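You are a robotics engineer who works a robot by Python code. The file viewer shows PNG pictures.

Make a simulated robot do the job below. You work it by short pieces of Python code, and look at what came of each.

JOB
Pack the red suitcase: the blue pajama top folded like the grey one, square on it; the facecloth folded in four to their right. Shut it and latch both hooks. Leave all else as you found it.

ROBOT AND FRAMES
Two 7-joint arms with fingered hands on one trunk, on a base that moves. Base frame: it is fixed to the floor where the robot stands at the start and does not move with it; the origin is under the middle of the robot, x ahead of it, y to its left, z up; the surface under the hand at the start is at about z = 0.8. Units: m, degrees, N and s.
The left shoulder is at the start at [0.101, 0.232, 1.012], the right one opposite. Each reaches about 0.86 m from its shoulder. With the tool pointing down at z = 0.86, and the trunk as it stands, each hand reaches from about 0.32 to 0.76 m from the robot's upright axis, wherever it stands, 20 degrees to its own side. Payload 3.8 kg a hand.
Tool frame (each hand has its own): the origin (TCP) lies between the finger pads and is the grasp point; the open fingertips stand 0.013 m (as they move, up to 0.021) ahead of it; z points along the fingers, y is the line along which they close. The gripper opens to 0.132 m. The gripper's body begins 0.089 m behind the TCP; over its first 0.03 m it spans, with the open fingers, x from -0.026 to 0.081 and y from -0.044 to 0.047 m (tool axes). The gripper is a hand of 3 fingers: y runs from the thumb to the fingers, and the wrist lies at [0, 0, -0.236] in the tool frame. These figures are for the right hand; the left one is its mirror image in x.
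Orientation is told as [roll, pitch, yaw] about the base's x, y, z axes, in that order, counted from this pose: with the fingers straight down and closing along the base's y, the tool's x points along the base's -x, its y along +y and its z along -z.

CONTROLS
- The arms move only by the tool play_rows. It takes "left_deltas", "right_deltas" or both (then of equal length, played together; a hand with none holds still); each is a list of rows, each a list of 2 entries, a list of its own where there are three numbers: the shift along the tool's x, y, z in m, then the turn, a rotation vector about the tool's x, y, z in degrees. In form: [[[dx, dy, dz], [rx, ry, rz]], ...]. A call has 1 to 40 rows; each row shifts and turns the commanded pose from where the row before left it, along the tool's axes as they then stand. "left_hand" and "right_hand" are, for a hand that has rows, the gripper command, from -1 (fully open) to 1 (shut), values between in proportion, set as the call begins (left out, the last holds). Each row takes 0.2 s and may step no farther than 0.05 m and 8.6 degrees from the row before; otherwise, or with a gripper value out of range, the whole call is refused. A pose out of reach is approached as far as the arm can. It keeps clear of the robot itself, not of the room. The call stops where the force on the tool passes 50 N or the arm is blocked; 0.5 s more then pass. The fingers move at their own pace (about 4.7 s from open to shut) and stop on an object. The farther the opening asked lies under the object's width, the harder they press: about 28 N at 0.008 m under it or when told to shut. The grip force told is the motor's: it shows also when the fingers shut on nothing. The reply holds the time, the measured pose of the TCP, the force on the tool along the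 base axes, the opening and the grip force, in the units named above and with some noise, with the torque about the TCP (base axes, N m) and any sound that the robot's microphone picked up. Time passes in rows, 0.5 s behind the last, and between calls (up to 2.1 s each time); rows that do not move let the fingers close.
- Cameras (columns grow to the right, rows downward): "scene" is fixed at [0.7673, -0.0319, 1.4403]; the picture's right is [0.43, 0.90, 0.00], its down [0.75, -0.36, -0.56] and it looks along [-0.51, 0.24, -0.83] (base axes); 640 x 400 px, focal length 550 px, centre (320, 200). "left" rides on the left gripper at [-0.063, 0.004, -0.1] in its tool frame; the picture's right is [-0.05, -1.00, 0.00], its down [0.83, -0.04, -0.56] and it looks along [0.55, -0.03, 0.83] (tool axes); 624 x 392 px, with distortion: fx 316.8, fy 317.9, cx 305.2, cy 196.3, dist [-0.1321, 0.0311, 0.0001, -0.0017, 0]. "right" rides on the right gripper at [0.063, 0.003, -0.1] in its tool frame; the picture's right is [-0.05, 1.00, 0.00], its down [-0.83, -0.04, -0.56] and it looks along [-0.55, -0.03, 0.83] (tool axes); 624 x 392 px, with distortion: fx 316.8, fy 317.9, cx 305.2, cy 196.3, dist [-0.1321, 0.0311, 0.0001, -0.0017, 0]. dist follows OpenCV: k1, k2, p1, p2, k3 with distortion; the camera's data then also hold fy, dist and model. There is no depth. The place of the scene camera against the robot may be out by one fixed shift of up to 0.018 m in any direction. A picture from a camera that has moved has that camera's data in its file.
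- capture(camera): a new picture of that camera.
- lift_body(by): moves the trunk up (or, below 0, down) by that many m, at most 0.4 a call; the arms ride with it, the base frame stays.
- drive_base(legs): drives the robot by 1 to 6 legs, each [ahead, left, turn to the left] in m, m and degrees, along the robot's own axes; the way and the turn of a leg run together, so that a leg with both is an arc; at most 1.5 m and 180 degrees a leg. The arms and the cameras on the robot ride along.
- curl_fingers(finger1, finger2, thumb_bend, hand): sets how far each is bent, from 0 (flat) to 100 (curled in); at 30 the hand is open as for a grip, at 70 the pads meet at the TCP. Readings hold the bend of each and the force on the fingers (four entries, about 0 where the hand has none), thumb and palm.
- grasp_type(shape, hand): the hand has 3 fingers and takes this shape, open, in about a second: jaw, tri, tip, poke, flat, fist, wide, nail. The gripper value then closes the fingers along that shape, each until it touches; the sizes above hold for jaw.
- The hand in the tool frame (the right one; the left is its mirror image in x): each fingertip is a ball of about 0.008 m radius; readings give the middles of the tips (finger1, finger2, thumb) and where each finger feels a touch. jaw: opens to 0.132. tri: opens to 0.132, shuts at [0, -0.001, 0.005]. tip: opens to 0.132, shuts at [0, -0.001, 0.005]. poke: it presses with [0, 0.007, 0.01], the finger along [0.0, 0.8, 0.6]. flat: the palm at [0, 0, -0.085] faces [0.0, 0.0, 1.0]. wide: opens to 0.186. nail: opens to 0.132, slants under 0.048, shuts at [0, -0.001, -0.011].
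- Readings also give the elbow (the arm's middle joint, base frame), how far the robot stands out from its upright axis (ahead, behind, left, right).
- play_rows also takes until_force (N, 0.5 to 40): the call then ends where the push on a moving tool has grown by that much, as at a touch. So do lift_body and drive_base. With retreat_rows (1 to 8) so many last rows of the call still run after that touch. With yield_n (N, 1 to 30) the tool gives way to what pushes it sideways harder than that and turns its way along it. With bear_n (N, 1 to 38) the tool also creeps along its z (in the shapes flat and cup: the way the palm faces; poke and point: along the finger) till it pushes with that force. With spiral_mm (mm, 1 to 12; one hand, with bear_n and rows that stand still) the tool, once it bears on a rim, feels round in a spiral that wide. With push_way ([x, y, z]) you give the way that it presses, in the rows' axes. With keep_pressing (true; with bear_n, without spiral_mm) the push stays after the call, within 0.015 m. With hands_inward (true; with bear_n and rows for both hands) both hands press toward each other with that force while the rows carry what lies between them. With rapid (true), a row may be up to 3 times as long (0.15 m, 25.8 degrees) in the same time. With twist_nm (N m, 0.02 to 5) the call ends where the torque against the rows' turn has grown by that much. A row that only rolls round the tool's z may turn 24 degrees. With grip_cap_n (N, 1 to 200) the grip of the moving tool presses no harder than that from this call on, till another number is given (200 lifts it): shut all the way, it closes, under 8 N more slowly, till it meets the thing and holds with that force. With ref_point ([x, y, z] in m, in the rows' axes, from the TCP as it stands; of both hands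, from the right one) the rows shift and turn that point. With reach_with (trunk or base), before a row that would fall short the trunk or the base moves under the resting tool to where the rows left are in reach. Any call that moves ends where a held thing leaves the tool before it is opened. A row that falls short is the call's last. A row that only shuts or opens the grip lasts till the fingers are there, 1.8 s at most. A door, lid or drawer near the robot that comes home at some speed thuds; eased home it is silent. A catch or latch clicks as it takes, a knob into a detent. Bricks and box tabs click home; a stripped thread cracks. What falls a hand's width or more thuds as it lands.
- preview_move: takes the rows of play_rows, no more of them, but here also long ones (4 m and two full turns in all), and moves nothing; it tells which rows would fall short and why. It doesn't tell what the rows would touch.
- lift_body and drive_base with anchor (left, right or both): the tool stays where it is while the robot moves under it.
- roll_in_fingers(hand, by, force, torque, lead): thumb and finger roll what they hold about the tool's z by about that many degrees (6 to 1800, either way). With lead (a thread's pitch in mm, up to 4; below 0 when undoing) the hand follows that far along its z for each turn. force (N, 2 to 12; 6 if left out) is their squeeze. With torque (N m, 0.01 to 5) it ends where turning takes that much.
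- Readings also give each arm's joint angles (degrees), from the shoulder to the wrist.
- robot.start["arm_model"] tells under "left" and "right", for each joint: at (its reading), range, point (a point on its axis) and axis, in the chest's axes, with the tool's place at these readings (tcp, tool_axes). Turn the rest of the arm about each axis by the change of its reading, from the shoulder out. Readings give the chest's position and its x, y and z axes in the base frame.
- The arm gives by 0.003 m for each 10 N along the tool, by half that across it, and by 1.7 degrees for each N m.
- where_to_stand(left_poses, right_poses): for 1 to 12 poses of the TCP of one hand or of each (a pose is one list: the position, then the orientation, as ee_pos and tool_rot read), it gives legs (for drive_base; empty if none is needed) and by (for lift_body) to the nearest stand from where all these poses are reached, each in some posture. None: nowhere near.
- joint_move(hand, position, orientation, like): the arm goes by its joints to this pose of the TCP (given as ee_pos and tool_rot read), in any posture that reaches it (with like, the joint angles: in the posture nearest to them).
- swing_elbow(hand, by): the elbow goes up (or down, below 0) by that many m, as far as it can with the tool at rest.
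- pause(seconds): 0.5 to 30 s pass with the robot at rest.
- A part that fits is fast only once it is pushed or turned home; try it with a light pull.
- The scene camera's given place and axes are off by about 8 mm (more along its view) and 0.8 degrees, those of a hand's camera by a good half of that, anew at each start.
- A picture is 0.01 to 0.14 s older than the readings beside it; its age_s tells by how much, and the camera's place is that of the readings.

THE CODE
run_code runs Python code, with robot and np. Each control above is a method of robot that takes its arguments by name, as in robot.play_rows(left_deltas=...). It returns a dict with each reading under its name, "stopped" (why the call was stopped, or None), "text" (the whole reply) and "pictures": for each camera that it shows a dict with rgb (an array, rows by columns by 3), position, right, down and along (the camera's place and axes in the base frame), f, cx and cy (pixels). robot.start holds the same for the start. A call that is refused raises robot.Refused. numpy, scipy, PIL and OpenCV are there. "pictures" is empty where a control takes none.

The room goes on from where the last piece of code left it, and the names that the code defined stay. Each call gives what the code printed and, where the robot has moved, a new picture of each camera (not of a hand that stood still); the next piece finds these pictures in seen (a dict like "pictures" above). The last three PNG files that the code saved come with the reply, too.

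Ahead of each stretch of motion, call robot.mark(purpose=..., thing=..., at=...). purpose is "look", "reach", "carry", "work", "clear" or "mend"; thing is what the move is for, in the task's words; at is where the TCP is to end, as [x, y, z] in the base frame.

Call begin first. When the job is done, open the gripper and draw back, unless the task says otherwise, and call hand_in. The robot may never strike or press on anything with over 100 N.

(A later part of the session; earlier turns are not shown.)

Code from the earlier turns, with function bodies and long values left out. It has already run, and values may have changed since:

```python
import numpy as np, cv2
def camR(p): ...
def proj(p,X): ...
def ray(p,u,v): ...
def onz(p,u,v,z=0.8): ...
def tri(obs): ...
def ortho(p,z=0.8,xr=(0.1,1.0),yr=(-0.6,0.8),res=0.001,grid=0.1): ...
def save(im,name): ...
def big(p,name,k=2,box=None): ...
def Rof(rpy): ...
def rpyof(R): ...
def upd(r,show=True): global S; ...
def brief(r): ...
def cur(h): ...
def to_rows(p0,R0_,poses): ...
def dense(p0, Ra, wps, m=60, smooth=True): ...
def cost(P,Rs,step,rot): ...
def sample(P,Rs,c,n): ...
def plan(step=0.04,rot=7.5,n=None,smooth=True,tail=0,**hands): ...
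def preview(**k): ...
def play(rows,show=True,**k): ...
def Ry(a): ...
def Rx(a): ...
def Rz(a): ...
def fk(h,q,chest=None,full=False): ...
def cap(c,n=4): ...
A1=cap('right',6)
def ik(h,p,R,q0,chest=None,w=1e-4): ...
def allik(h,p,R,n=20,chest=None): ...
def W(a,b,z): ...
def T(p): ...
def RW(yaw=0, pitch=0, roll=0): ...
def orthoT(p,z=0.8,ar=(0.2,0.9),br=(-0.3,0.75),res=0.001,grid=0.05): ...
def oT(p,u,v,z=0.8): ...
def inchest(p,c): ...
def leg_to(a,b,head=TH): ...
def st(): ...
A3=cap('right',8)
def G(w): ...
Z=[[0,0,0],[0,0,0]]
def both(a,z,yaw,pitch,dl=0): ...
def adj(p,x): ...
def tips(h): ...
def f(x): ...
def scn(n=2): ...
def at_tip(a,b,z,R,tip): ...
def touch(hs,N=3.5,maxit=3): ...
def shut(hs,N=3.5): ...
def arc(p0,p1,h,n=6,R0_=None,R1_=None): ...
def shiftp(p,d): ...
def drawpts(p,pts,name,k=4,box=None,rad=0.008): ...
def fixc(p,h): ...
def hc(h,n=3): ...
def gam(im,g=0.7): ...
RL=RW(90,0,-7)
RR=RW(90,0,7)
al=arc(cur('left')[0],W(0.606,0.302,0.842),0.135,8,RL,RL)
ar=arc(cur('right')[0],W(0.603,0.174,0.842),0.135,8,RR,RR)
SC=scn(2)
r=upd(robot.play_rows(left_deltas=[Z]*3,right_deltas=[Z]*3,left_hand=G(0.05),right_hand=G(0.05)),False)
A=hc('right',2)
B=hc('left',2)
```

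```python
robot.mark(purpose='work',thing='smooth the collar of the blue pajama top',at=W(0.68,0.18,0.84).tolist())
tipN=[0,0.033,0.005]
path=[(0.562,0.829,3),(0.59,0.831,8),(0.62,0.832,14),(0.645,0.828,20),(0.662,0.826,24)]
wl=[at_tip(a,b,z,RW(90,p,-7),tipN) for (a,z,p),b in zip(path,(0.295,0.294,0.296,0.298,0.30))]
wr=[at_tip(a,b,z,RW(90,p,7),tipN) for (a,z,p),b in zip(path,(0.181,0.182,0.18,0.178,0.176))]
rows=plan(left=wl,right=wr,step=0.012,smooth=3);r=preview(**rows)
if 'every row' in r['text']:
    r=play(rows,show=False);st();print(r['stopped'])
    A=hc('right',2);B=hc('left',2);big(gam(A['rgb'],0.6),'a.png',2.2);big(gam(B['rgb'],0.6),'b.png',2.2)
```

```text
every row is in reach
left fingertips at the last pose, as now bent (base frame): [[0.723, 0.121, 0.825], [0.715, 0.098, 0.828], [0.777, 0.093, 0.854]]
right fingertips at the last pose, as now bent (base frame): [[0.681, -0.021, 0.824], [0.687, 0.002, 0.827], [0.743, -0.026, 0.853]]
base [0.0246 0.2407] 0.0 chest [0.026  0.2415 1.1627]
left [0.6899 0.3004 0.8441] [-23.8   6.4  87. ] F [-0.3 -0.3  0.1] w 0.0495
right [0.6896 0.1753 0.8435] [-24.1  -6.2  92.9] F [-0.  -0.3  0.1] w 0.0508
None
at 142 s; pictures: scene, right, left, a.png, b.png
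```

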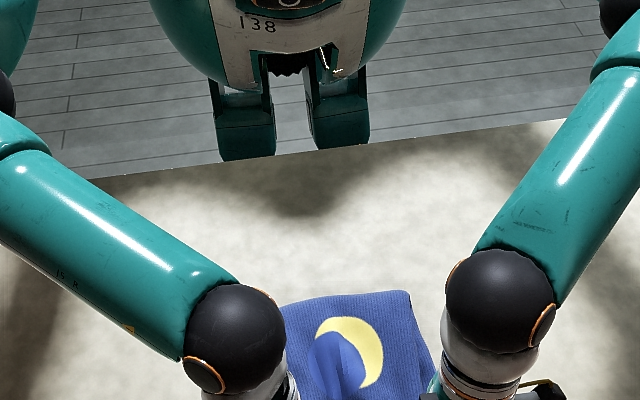

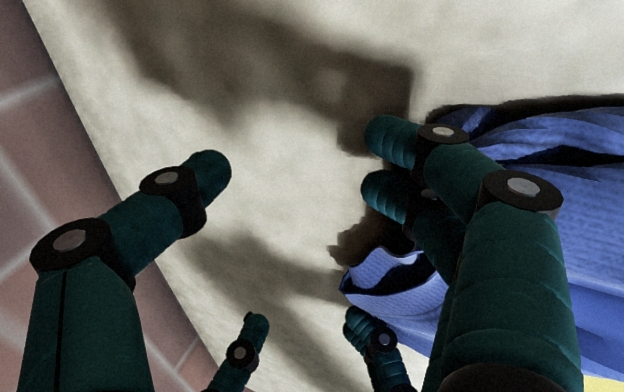

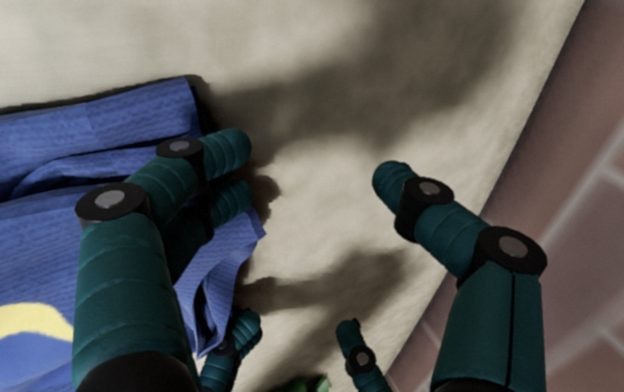

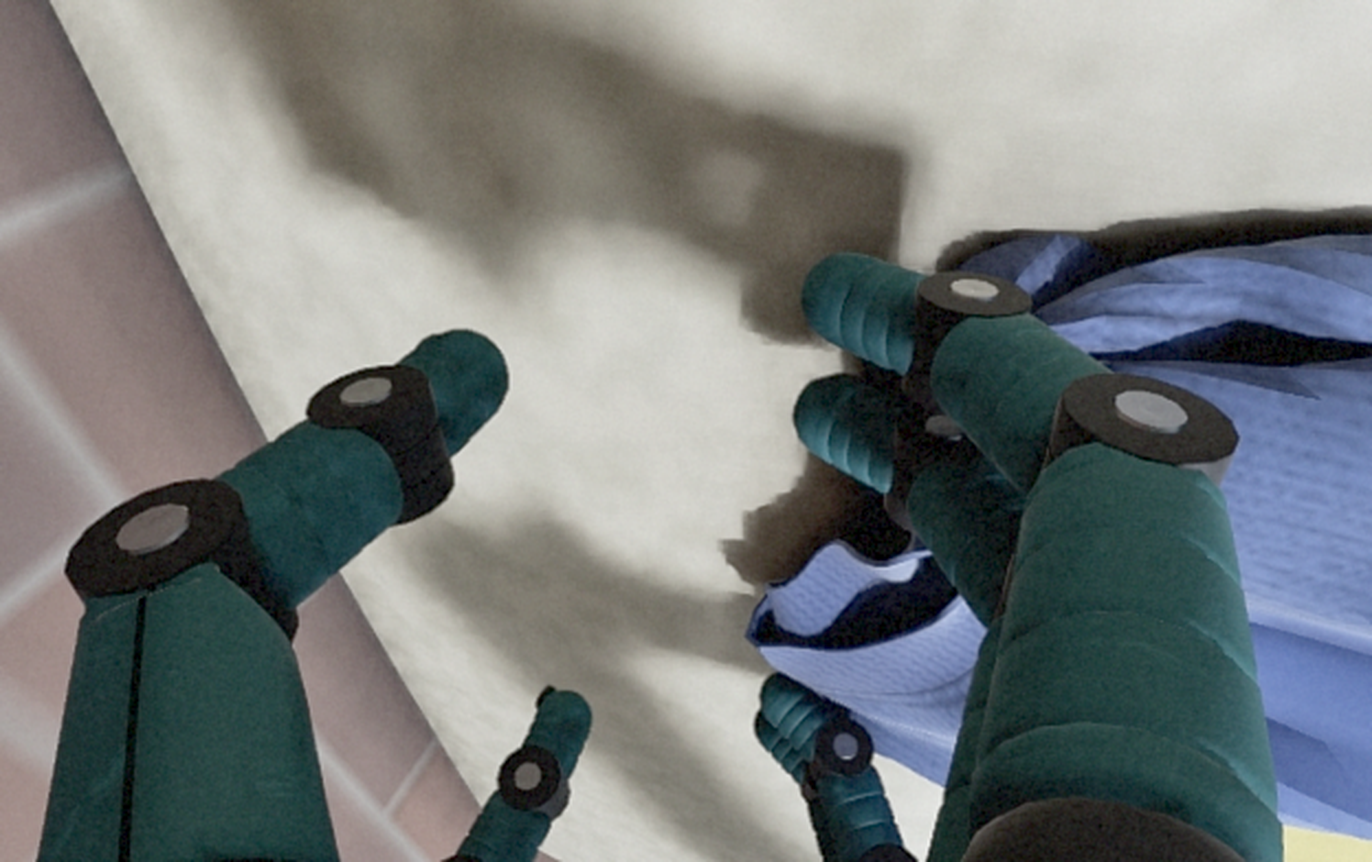

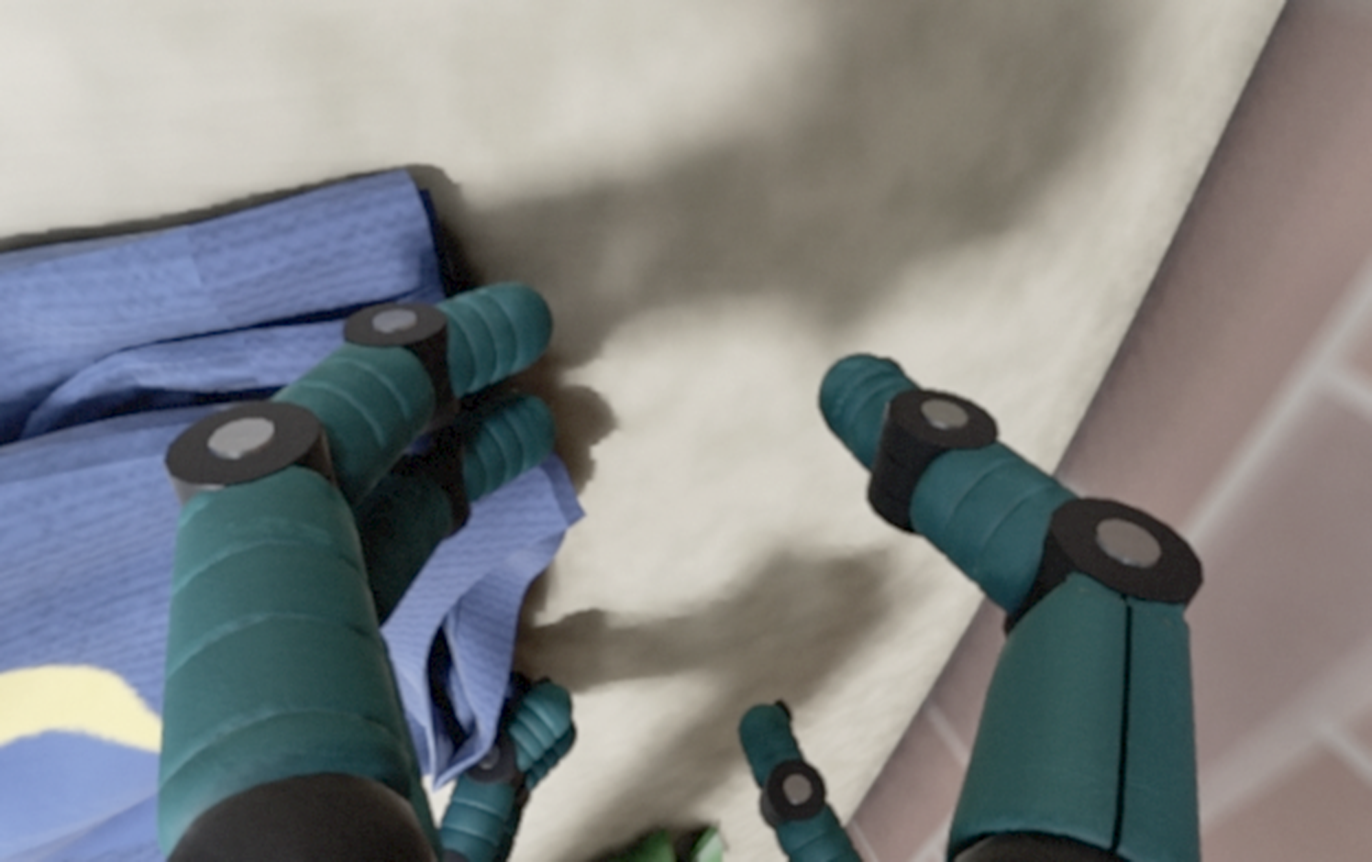

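```python
robot.mark(purpose='reach',thing='folded blue pajama top, far corners',at=W(0.63,0.175,0.82).tolist())
wl=[(W(0.69,0.305,0.875),RW(90,20,-7)),(W(0.62,0.325,0.905),RW(90,3,-3))]
wr=[(W(0.69,0.17,0.875),RW(90,20,7)),(W(0.62,0.155,0.905),RW(90,3,3))]
r=play(plan(left=wl,right=wr,step=0.03,smooth=6),show=False,left_hand=G(0.045),right_hand=G(0.045));st();print(r['stopped'])
A=hc('right',3);B=hc('left',3);SC=scn()
big(gam(A['rgb'],0.6),'a.png',2.8,(150,30,600,392));big(gam(B['rgb'],0.6),'b.png',2.8,(20,30,470,392))
o1=gam(orthoT(B,z=0.812,ar=(0.44,0.70),br=(0.12,0.36),res=0.0004,grid=0.02),0.6);o2=gam(orthoT(A,z=0.812,ar=(0.44,0.70),br=(0.12,0.36),res=0.0004,grid=0.02),0.6)
save(np.hstack([o1,o2]),'c.png')
```

```text
base [0.0246 0.2406] 0.0 chest [0.0263 0.2413 1.1627]
left [0.6195 0.3248 0.9041] [-3.2  3.  89.9] F [ 0.1 -0.6  0.1] w 0.0459
right [0.6199 0.1551 0.9051] [-3.2 -3.2 90.1] F [ 0.2 -0.  -0.1] w 0.0439
None
at 143 s; pictures: scene, right, left, a.png, b.png, c.png
```

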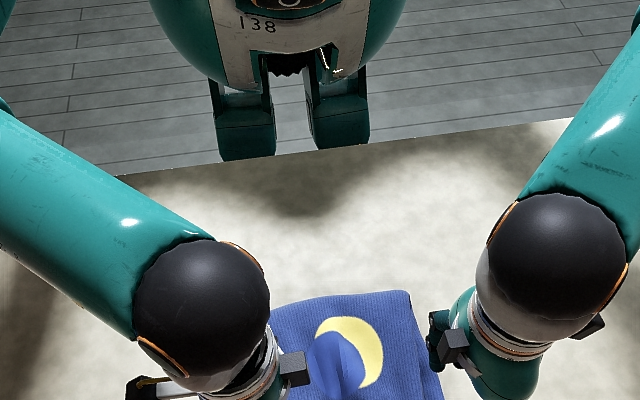

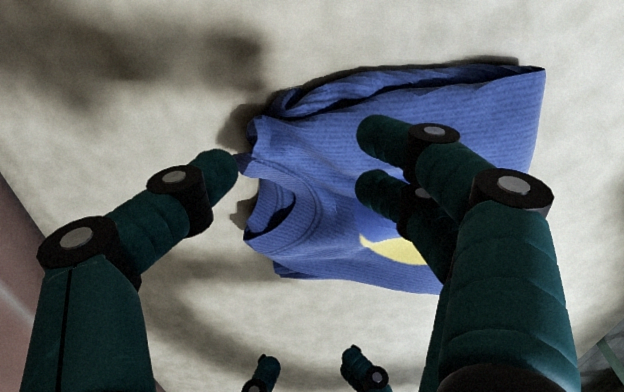

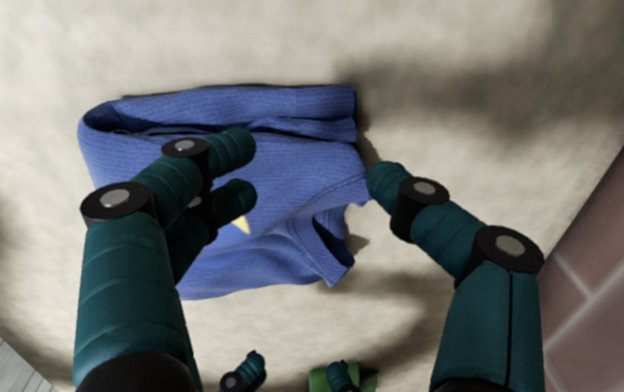

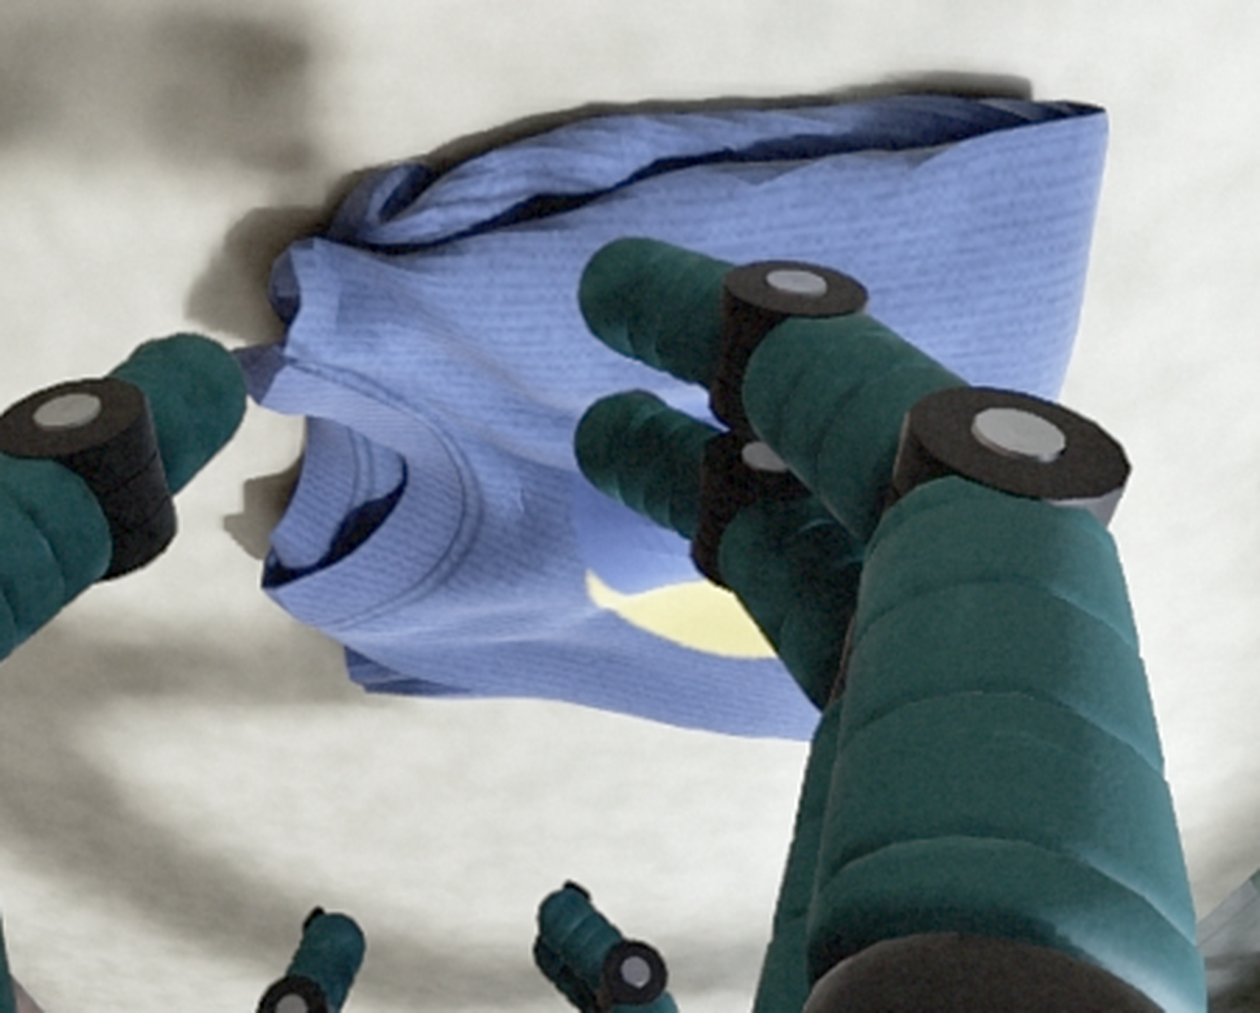

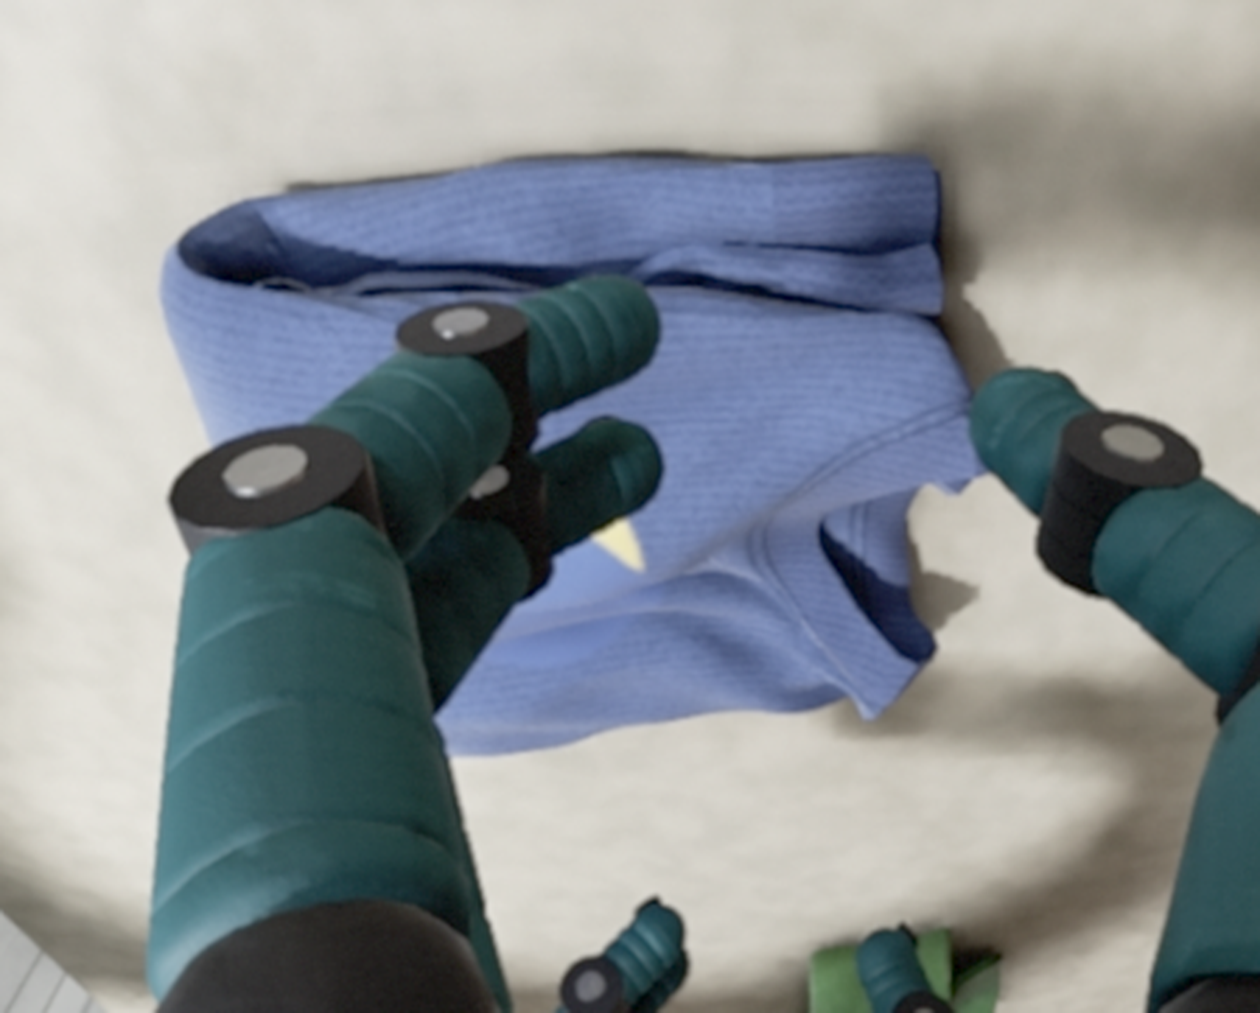

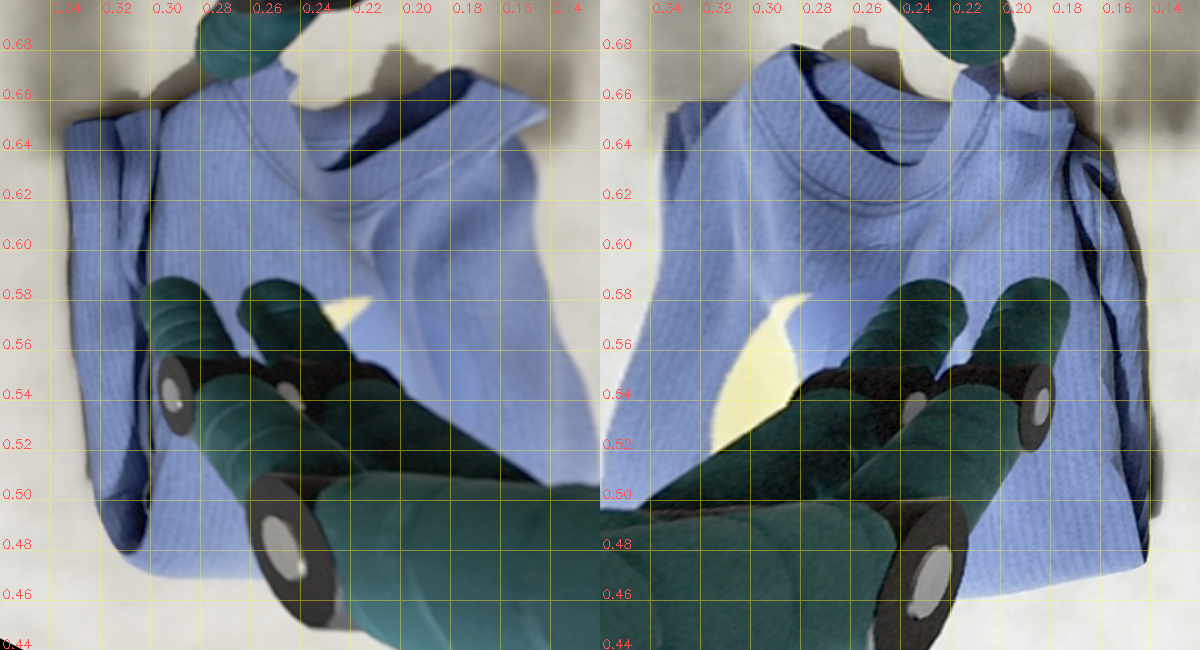

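```python
for nm,a,b in [('moon',(360,233),(250,233)),('neckL',(244,238),(368,203)),('neckR',(235,154),(353,260))]:
    X,e=tri([(A,*a),(B,*b)]);print(nm,T(X),e)
big(gam(A3['rgb']),'a.png',5,(0,0,260,180))
for z in(0,0.3,0.6): print(z,oT(fixc(A3,'right'),160,99,z),oT(fixc(A3,'right'),174,94,z))
print('table right end',oT(fixc(A1,'right'),135,287,0.8))
print('floor edge',oT(fixc(A3,'right'),0,68,0),oT(fixc(A3,'right'),50,140,0))
```

```text
moon [0.5865 0.2437 0.8452] [6.562199113343162e-05, 6.562199113334858e-05]
neckL [0.67   0.2596 0.8329] [0.0030348185824842755, 0.003034818582483928]
neckR [0.6688 0.1921 0.8238] [0.000746337435805498, 0.0007463374358053092]
0 [ 0.2554 -0.7838  0.    ] [ 0.2571 -0.7276  0.    ]
0.3 [ 0.2424 -0.6326  0.3   ] [ 0.2436 -0.5918  0.3   ]
0.6 [ 0.2294 -0.4814  0.6   ] [ 0.2302 -0.456   0.6   ]
table right end [ 0.2203 -0.7622  0.8   ]
floor edge [-0.0547 -1.3022  0.    ] [ 0.2378 -1.2905  0.    ]
at 143 s; pictures: a.png
```

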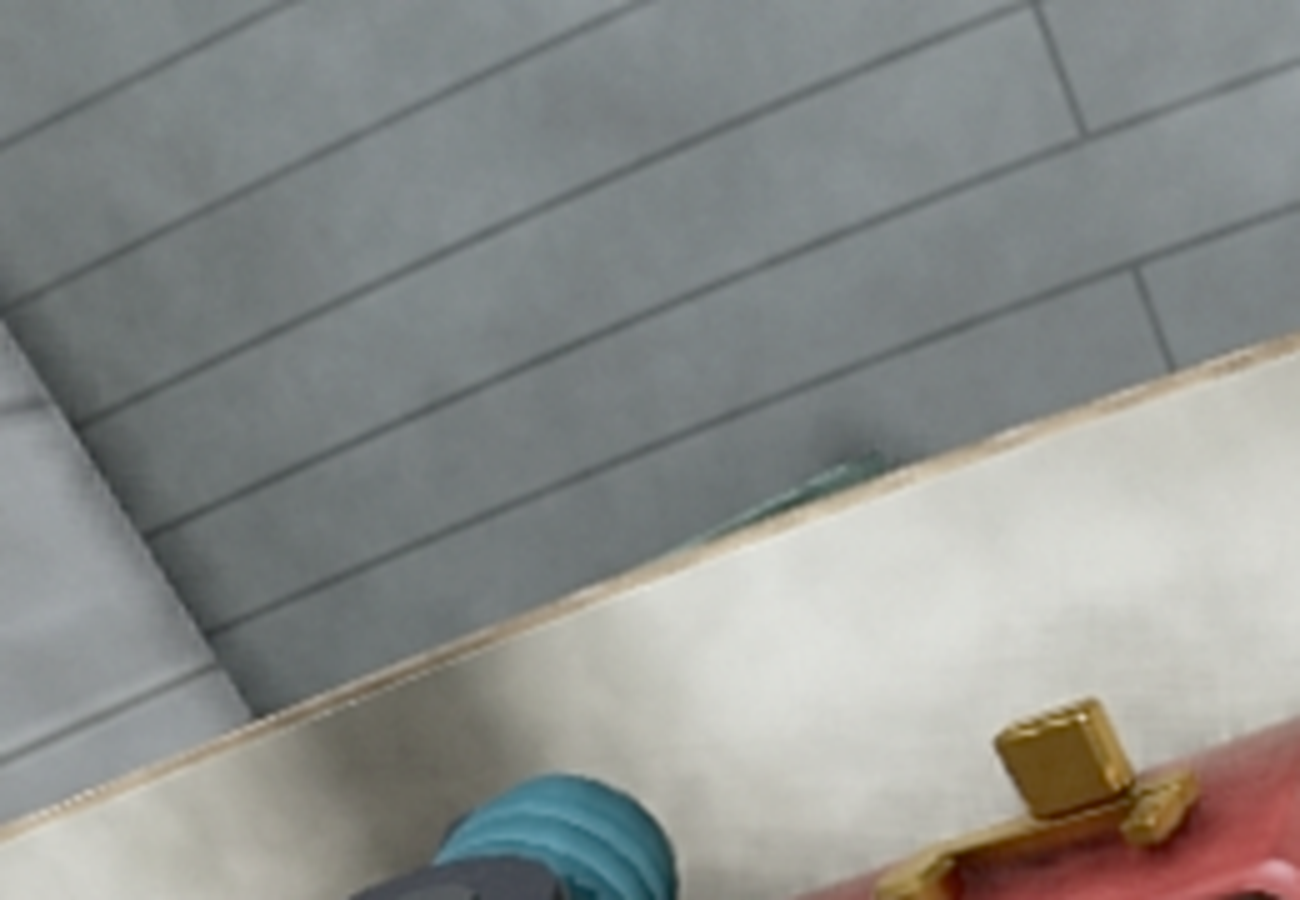

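```python
RL=RW(90,0,-4);RR=RW(90,0,4)
wl=[(W(0.619,0.298,0.87),RL),(W(0.619,0.297,0.82),RL)]
wr=[(W(0.619,0.176,0.87),RR),(W(0.619,0.178,0.82),RR)]
r=play(plan(left=wl,right=wr,step=0.018,smooth=5),show=False,left_hand=G(0.04),right_hand=G(0.04));st();print(r['stopped'])
touch(['left','right'],5);st()
```

```text
base [0.0245 0.2407] 0.0 chest [0.0251 0.2416 1.1626]
left [0.6191 0.2969 0.8226] [-0.2  3.9 90.1] F [-1.3 -0.3  5.2] w 0.0407
right [0.6182 0.1783 0.8214] [ 0.2 -3.8 90. ] F [0.5 0.1 3. ] w 0.04
None
base [0.0245 0.2407] 0.0 chest [0.0251 0.2416 1.1626]
left [0.6191 0.2969 0.8226] [-0.2  3.9 90.1] F [-1.3 -0.3  5.2] w 0.0407
right [0.6182 0.1783 0.8214] [ 0.2 -3.8 90. ] F [0.5 0.1 3. ] w 0.04
at 145 s; pictures: scene, right, left
```

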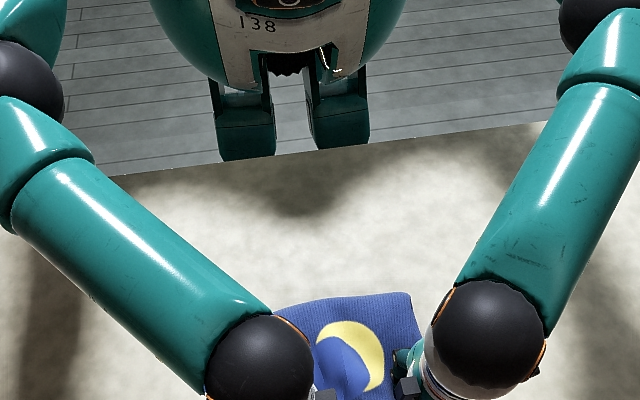

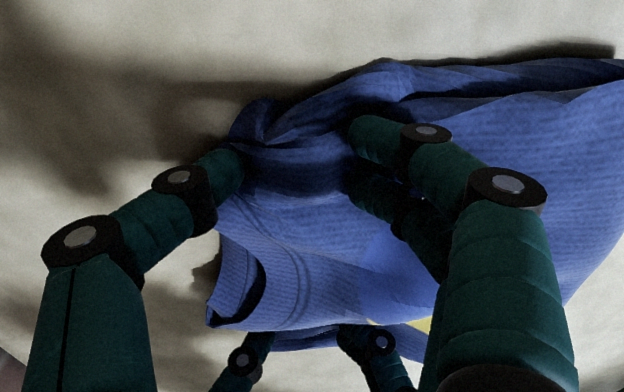

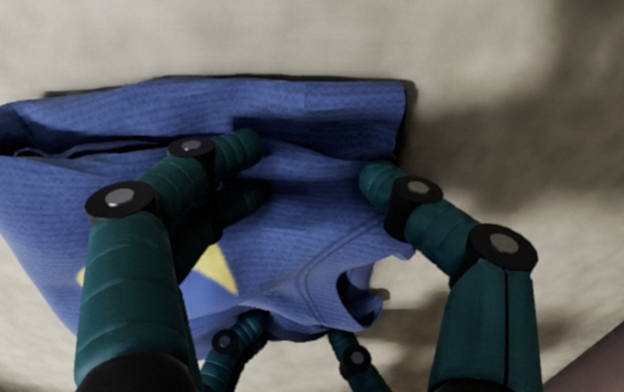

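```python
r=upd(robot.play_rows(left_deltas=[Z]*3,right_deltas=[Z]*3,bear_n=7),False);st()
r=shut(['left','right'],7);st();print(r['left_fingertips'],r['right_fingertips'])
robot.mark(purpose='carry',thing='folded blue pajama top',at=W(0.51,-0.49,0.86).tolist())
r=play(plan(left=[(W(0.615,0.297,0.862),RL)],right=[(W(0.615,0.178,0.861),RR)],step=0.012),show=False);st();print(r['stopped'])
A=hc('right',3);B=hc('left',3)
big(gam(A['rgb'],0.6),'a.png',2.8,(150,30,600,392));big(gam(B['rgb'],0.6),'b.png',2.8,(20,30,470,392))
```

```text
base [0.0246 0.2406] 0.0 chest [0.0251 0.2416 1.1624]
left [0.6188 0.2969 0.8223] [ 0.  4. 90.] F [-0.8  0.4  8.1] w 0.0412
right [0.6184 0.1788 0.82  ] [ 0.3 -3.9 90. ] F [ 0.3 -0.2  5.9] w 0.0409
base [0.0246 0.2406] 0.0 chest [0.0251 0.2415 1.1624]
left [0.6186 0.2967 0.8224] [-0.2  4.  90. ] F [-1.5 -1.   5. ] w 0.0
right [0.6189 0.1791 0.819 ] [ 0.1 -3.8 90. ] F [-0.9 -0.1  6.9] w 0.0049
[[-0.0125, 0.0083, 0.0049], [0.0116, 0.0092, 0.0038], [0.0004, -0.0049, 0.0032]] [[0.0126, 0.0064, 0.0049], [-0.0123, 0.0114, 0.0035], [-0.0007, -0.0105, 0.004]]
base [0.0246 0.2406] 0.0 chest [0.0266 0.2416 1.1625]
left [0.6154 0.2973 0.8596] [ 0.2  3.8 90.1] F [-0.3 -0.6 -0.2] w 0.0
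right [0.6154 0.1768 0.858 ] [ 0.2 -3.8 89.9] F [ 0.3  0.2 -0.3] w 0.0049
None
at 154 s; pictures: scene, right, left, a.png, b.png
```

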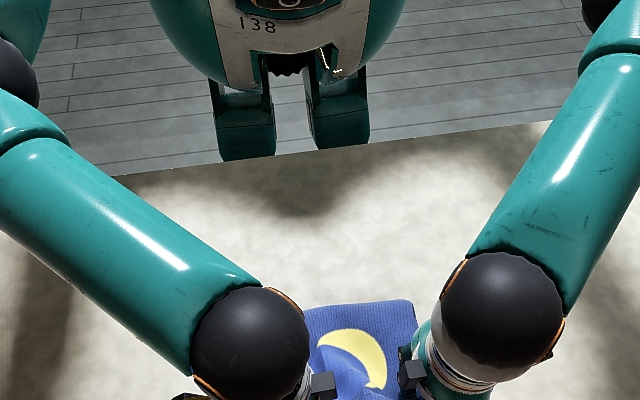

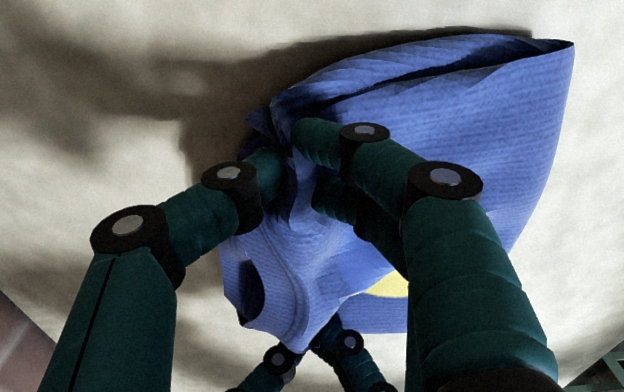

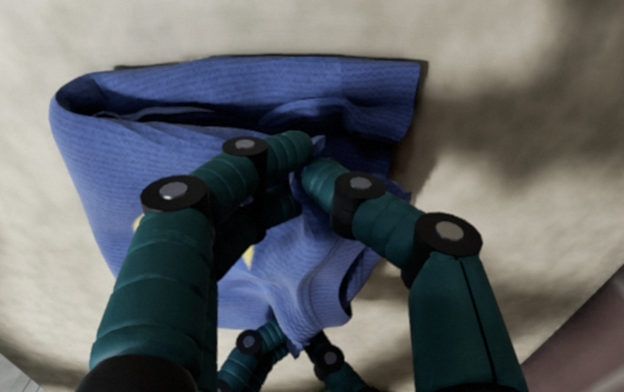

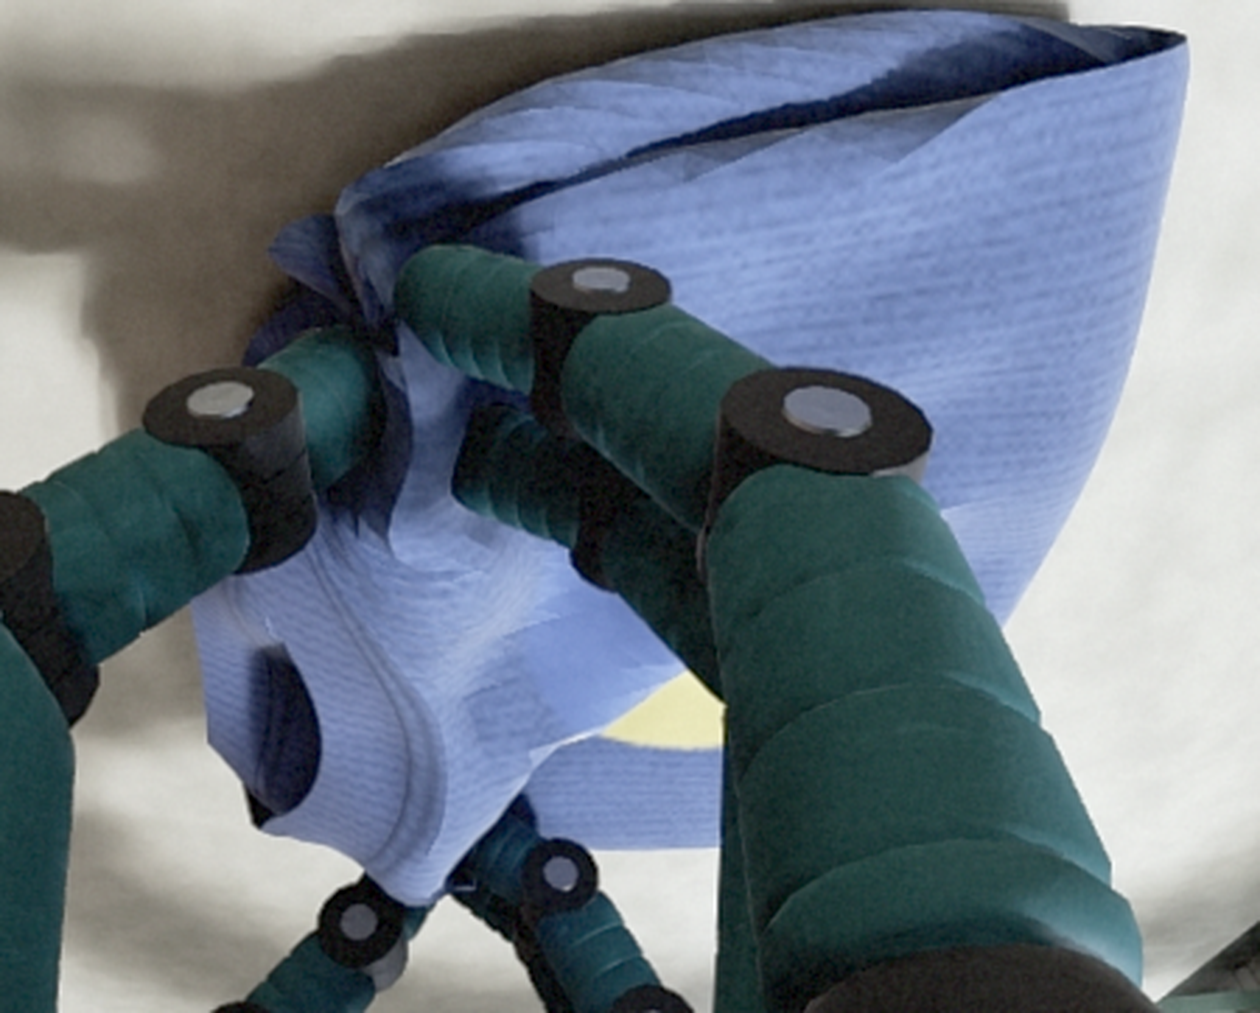

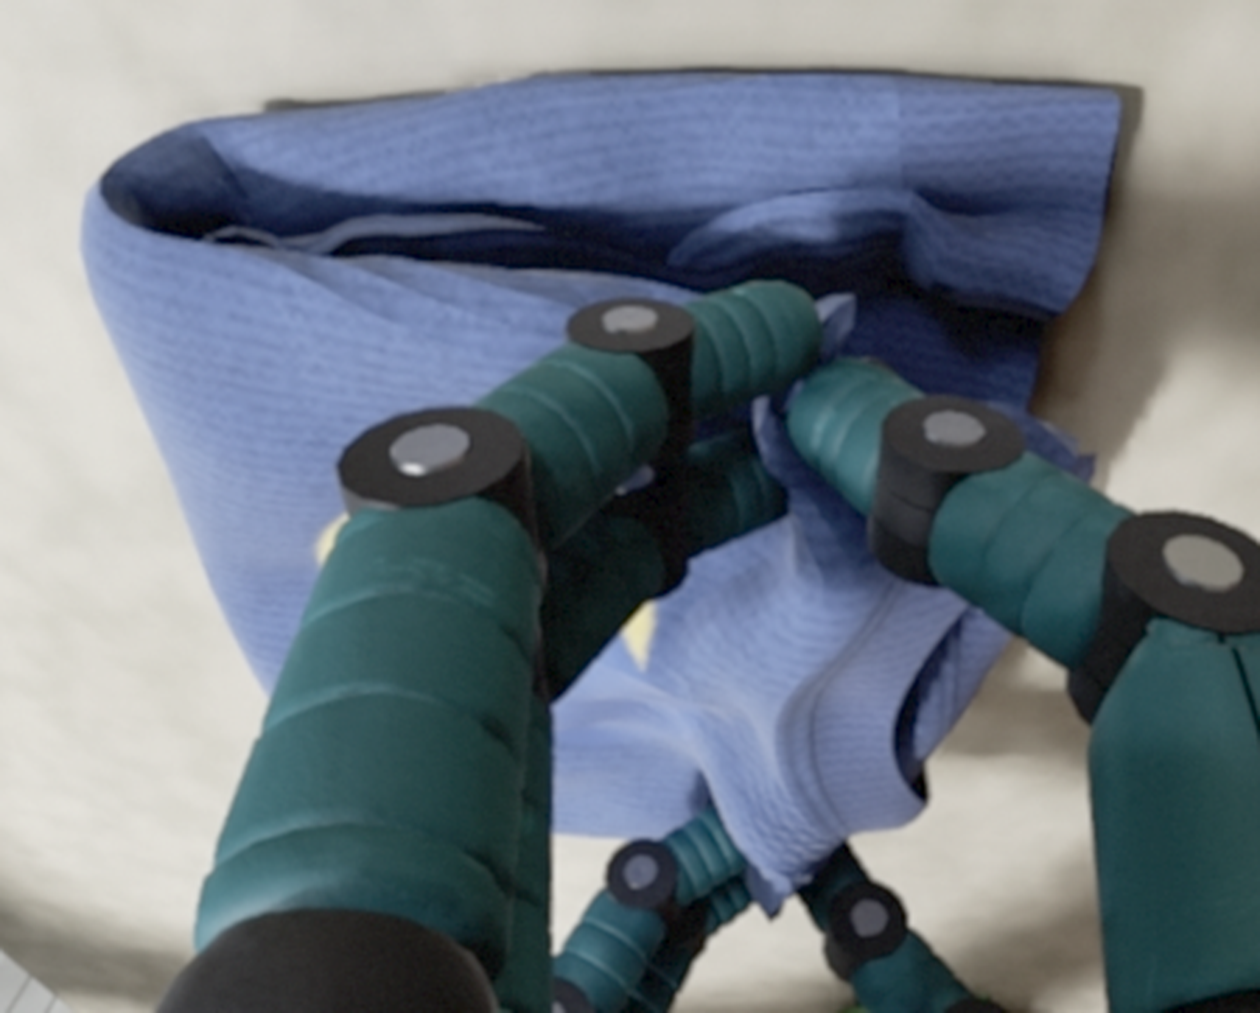

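```python
robot.mark(purpose='mend',thing='left far corner of the folded blue pajama top',at=W(0.62,0.305,0.82).tolist())
r=play(plan(left=[(W(0.616,0.303,0.83),RL)],right=[(W(0.617,0.178,0.83),RR)],step=0.012),show=False)
r=upd(robot.play_rows(left_deltas=[Z]*3,left_hand=G(0.048)),False)
RL2=RW(125,0,-3)
r=play(plan(left=[(W(0.616,0.305,0.85),RL),(W(0.618,0.309,0.868),RL2)],step=0.015,smooth=4),show=False);st();print(r['stopped'])
B=hc('left',3);A=hc('right',2)
big(gam(B['rgb'],0.6),'b.png',2.2)
save(gam(orthoT(B,z=0.81,ar=(0.52,0.70),br=(0.2,0.38),res=0.00025,grid=0.02),0.6),'c.png')
```

```text
base [0.0246 0.2407] 0.0 chest [0.0264 0.2416 1.1625]
left [0.6179 0.3095 0.8682] [  2.    2.4 125.1] F [-0.1 -0.7 -0.3] w 0.0488
right [0.617  0.1783 0.8297] [ 0.1 -4.3 89.9] F [ 0.3 -0.   0.4] w 0.0049
None
at 158 s; pictures: scene, right, left, b.png, c.png
```

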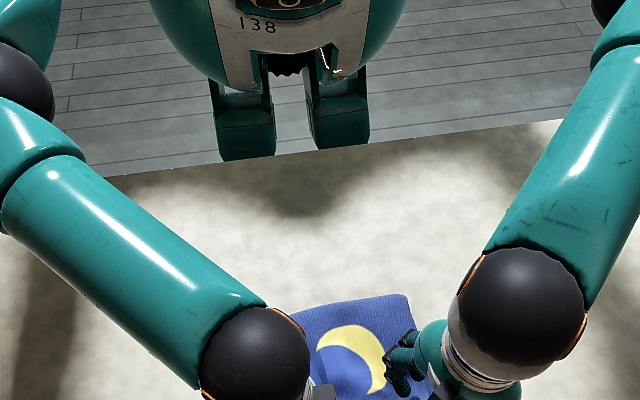

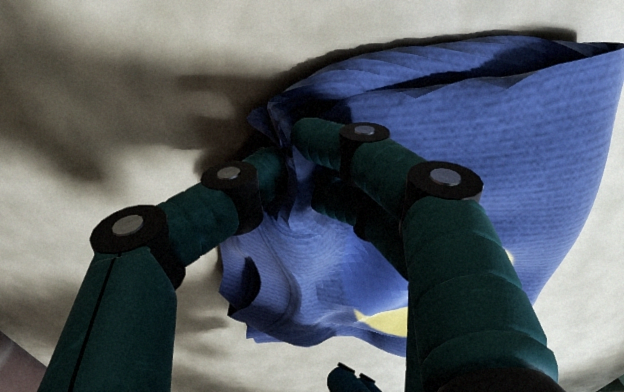

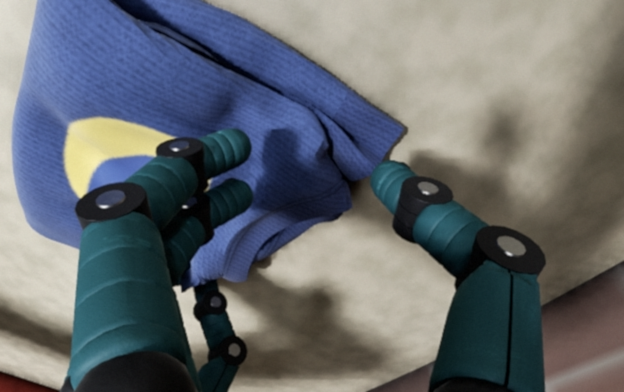

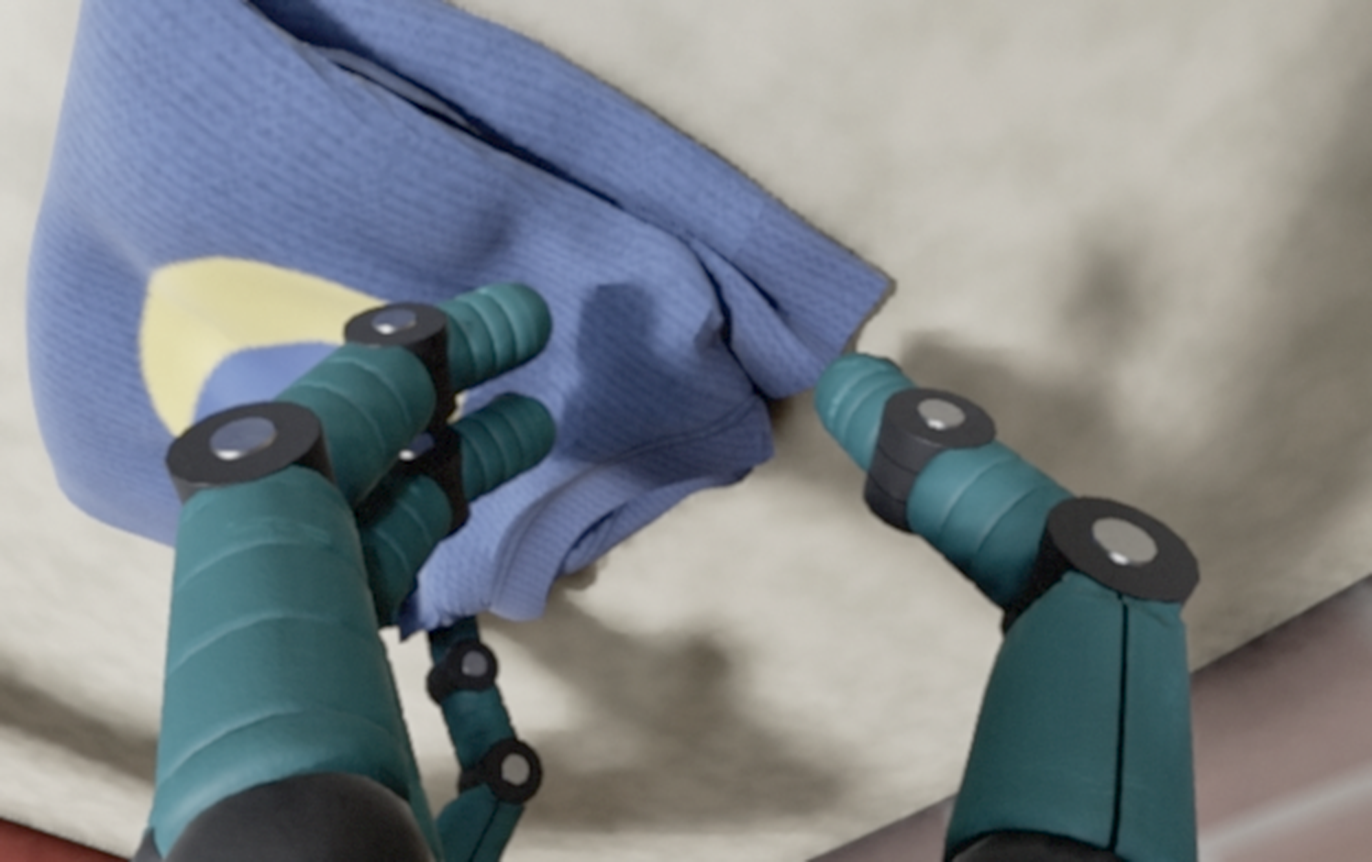

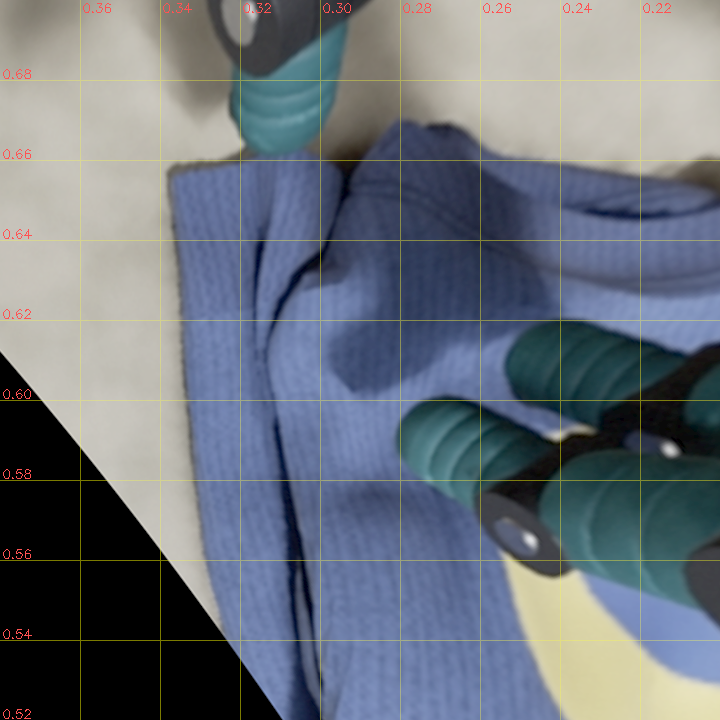

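```python
st()
RL2=RW(125,-2,-3)
r=play(plan(left=[(W(0.621,0.3095,0.845),RL2),(W(0.621,0.3095,0.8215),RL2)],step=0.015,smooth=3),show=False);print(r['stopped'])
touch(['left'],7);st();print([T(t) for t in tips('left')])
B=hc('left',2);big(gam(B['rgb'],0.6),'b.png',3,(130,30,500,330))
```

```text
base [0.0246 0.2407] 0.0 chest [0.0264 0.2416 1.1625]
left [0.6179 0.3095 0.8682] [  2.    2.4 125.1] F [-0.1 -0.7 -0.3] w 0.0488
right [0.617  0.1783 0.8297] [ 0.1 -4.3 89.9] F [ 0.3 -0.   0.4] w 0.0049
None
base [0.0245 0.2407] 0.0 chest [0.0256 0.2418 1.1624]
left [0.6207 0.3092 0.8232] [  3.3   1.4 124.9] F [-0.7 -0.8  4.4] w 0.049
right [0.6165 0.1782 0.8299] [ 0.1 -4.3 89.9] F [0.2 0.3 0.4] w 0.0049
[array([0.587 , 0.299 , 0.8202]), array([0.5999, 0.2809, 0.82  ]), array([0.6487, 0.3289, 0.8171])]
at 159 s; pictures: scene, left, b.png
```

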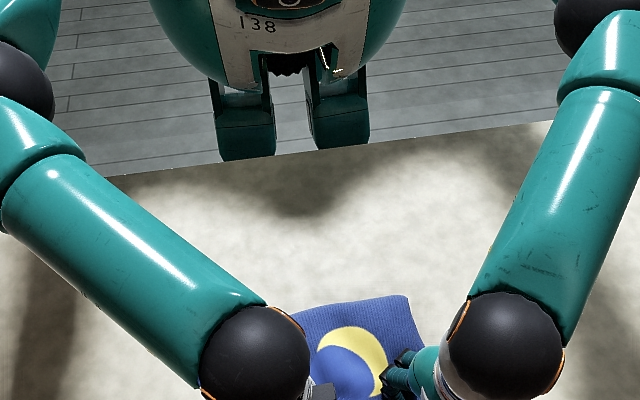

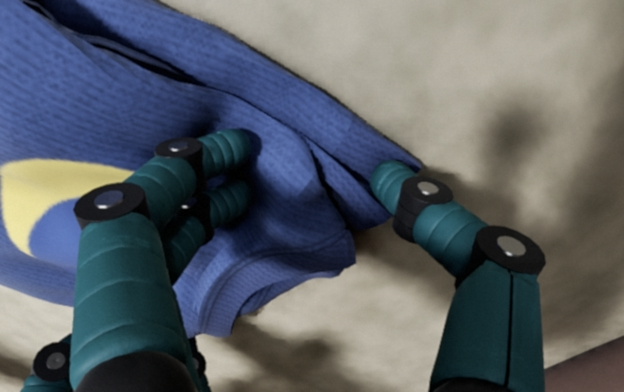

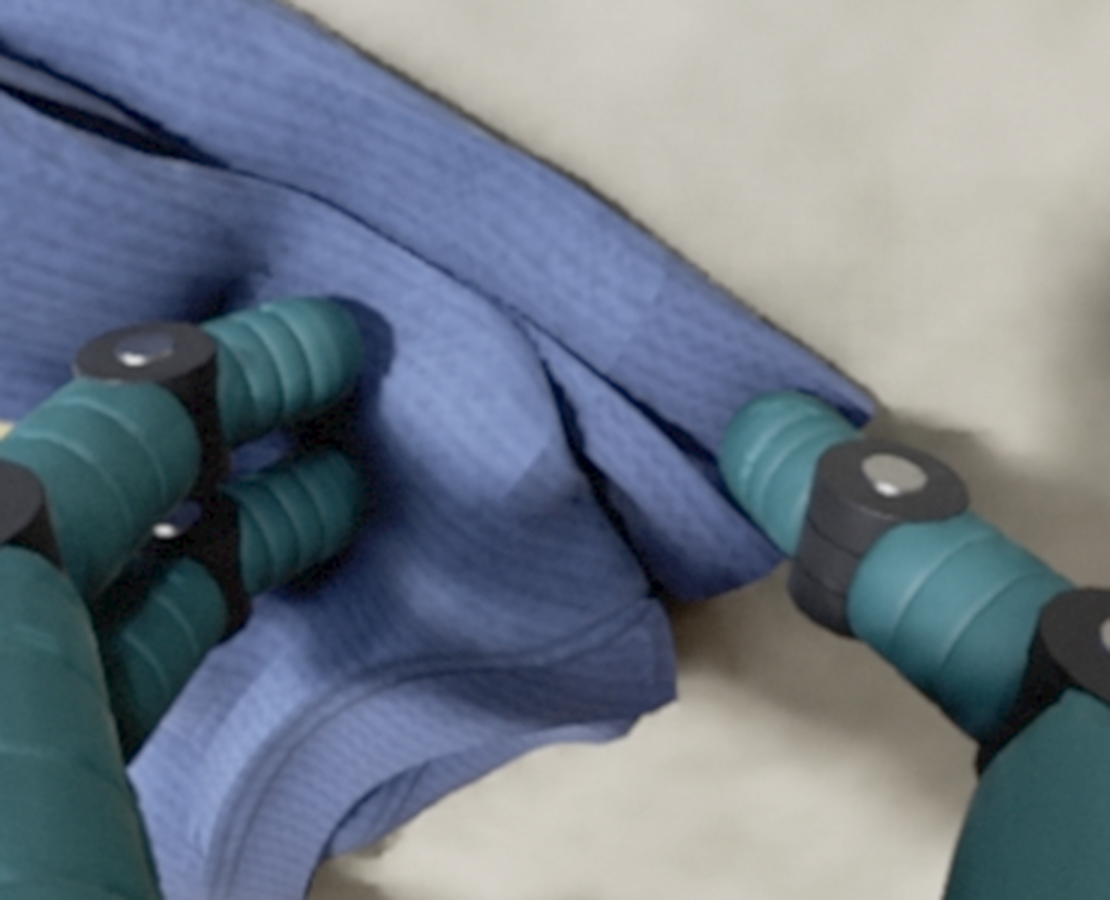

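```python
p,R=cur('left');mid=np.array([0,0.0325,0.005]);pm=p+R@mid
best=None
for sgn in(1,-1):
    Rn=R@Rx(sgn*4.5);th=pm-Rn@mid+Rn@np.array([0,-0.033,0.004])
    if best is None or th[2]<best[0]: best=(th[2],Rn)
RL2=best[1];print(best[0])
r=play(plan(left=[(pm-RL2@mid+np.array([0,0,-0.0012]),RL2)],n=2),show=False);print(r['stopped'])
r=upd(robot.play_rows(left_deltas=[Z]*3,bear_n=7),False);st();print([T(t) for t in tips('left')],r['left_wrist_torque'])
B=hc('left',2);big(gam(B['rgb'],0.6),'b.png',3,(130,30,500,330))
```

```text
0.8121837890726044
None
base [0.0246 0.2407] 0.0 chest [0.0255 0.2418 1.1623]
left [0.622  0.3094 0.822 ] [  7.5   1.2 125.1] F [-1.  0.  8.] w 0.047
right [0.6163 0.1785 0.8301] [ 0.  -4.3 89.9] F [ 0.3 -0.   0.5] w 0.0049
[array([0.5885, 0.301 , 0.8212]), array([0.6027, 0.2807, 0.8215]), array([0.6485, 0.3279, 0.8139])] [0.19, -0.15, 0.0]
at 161 s; pictures: scene, left, b.png
```

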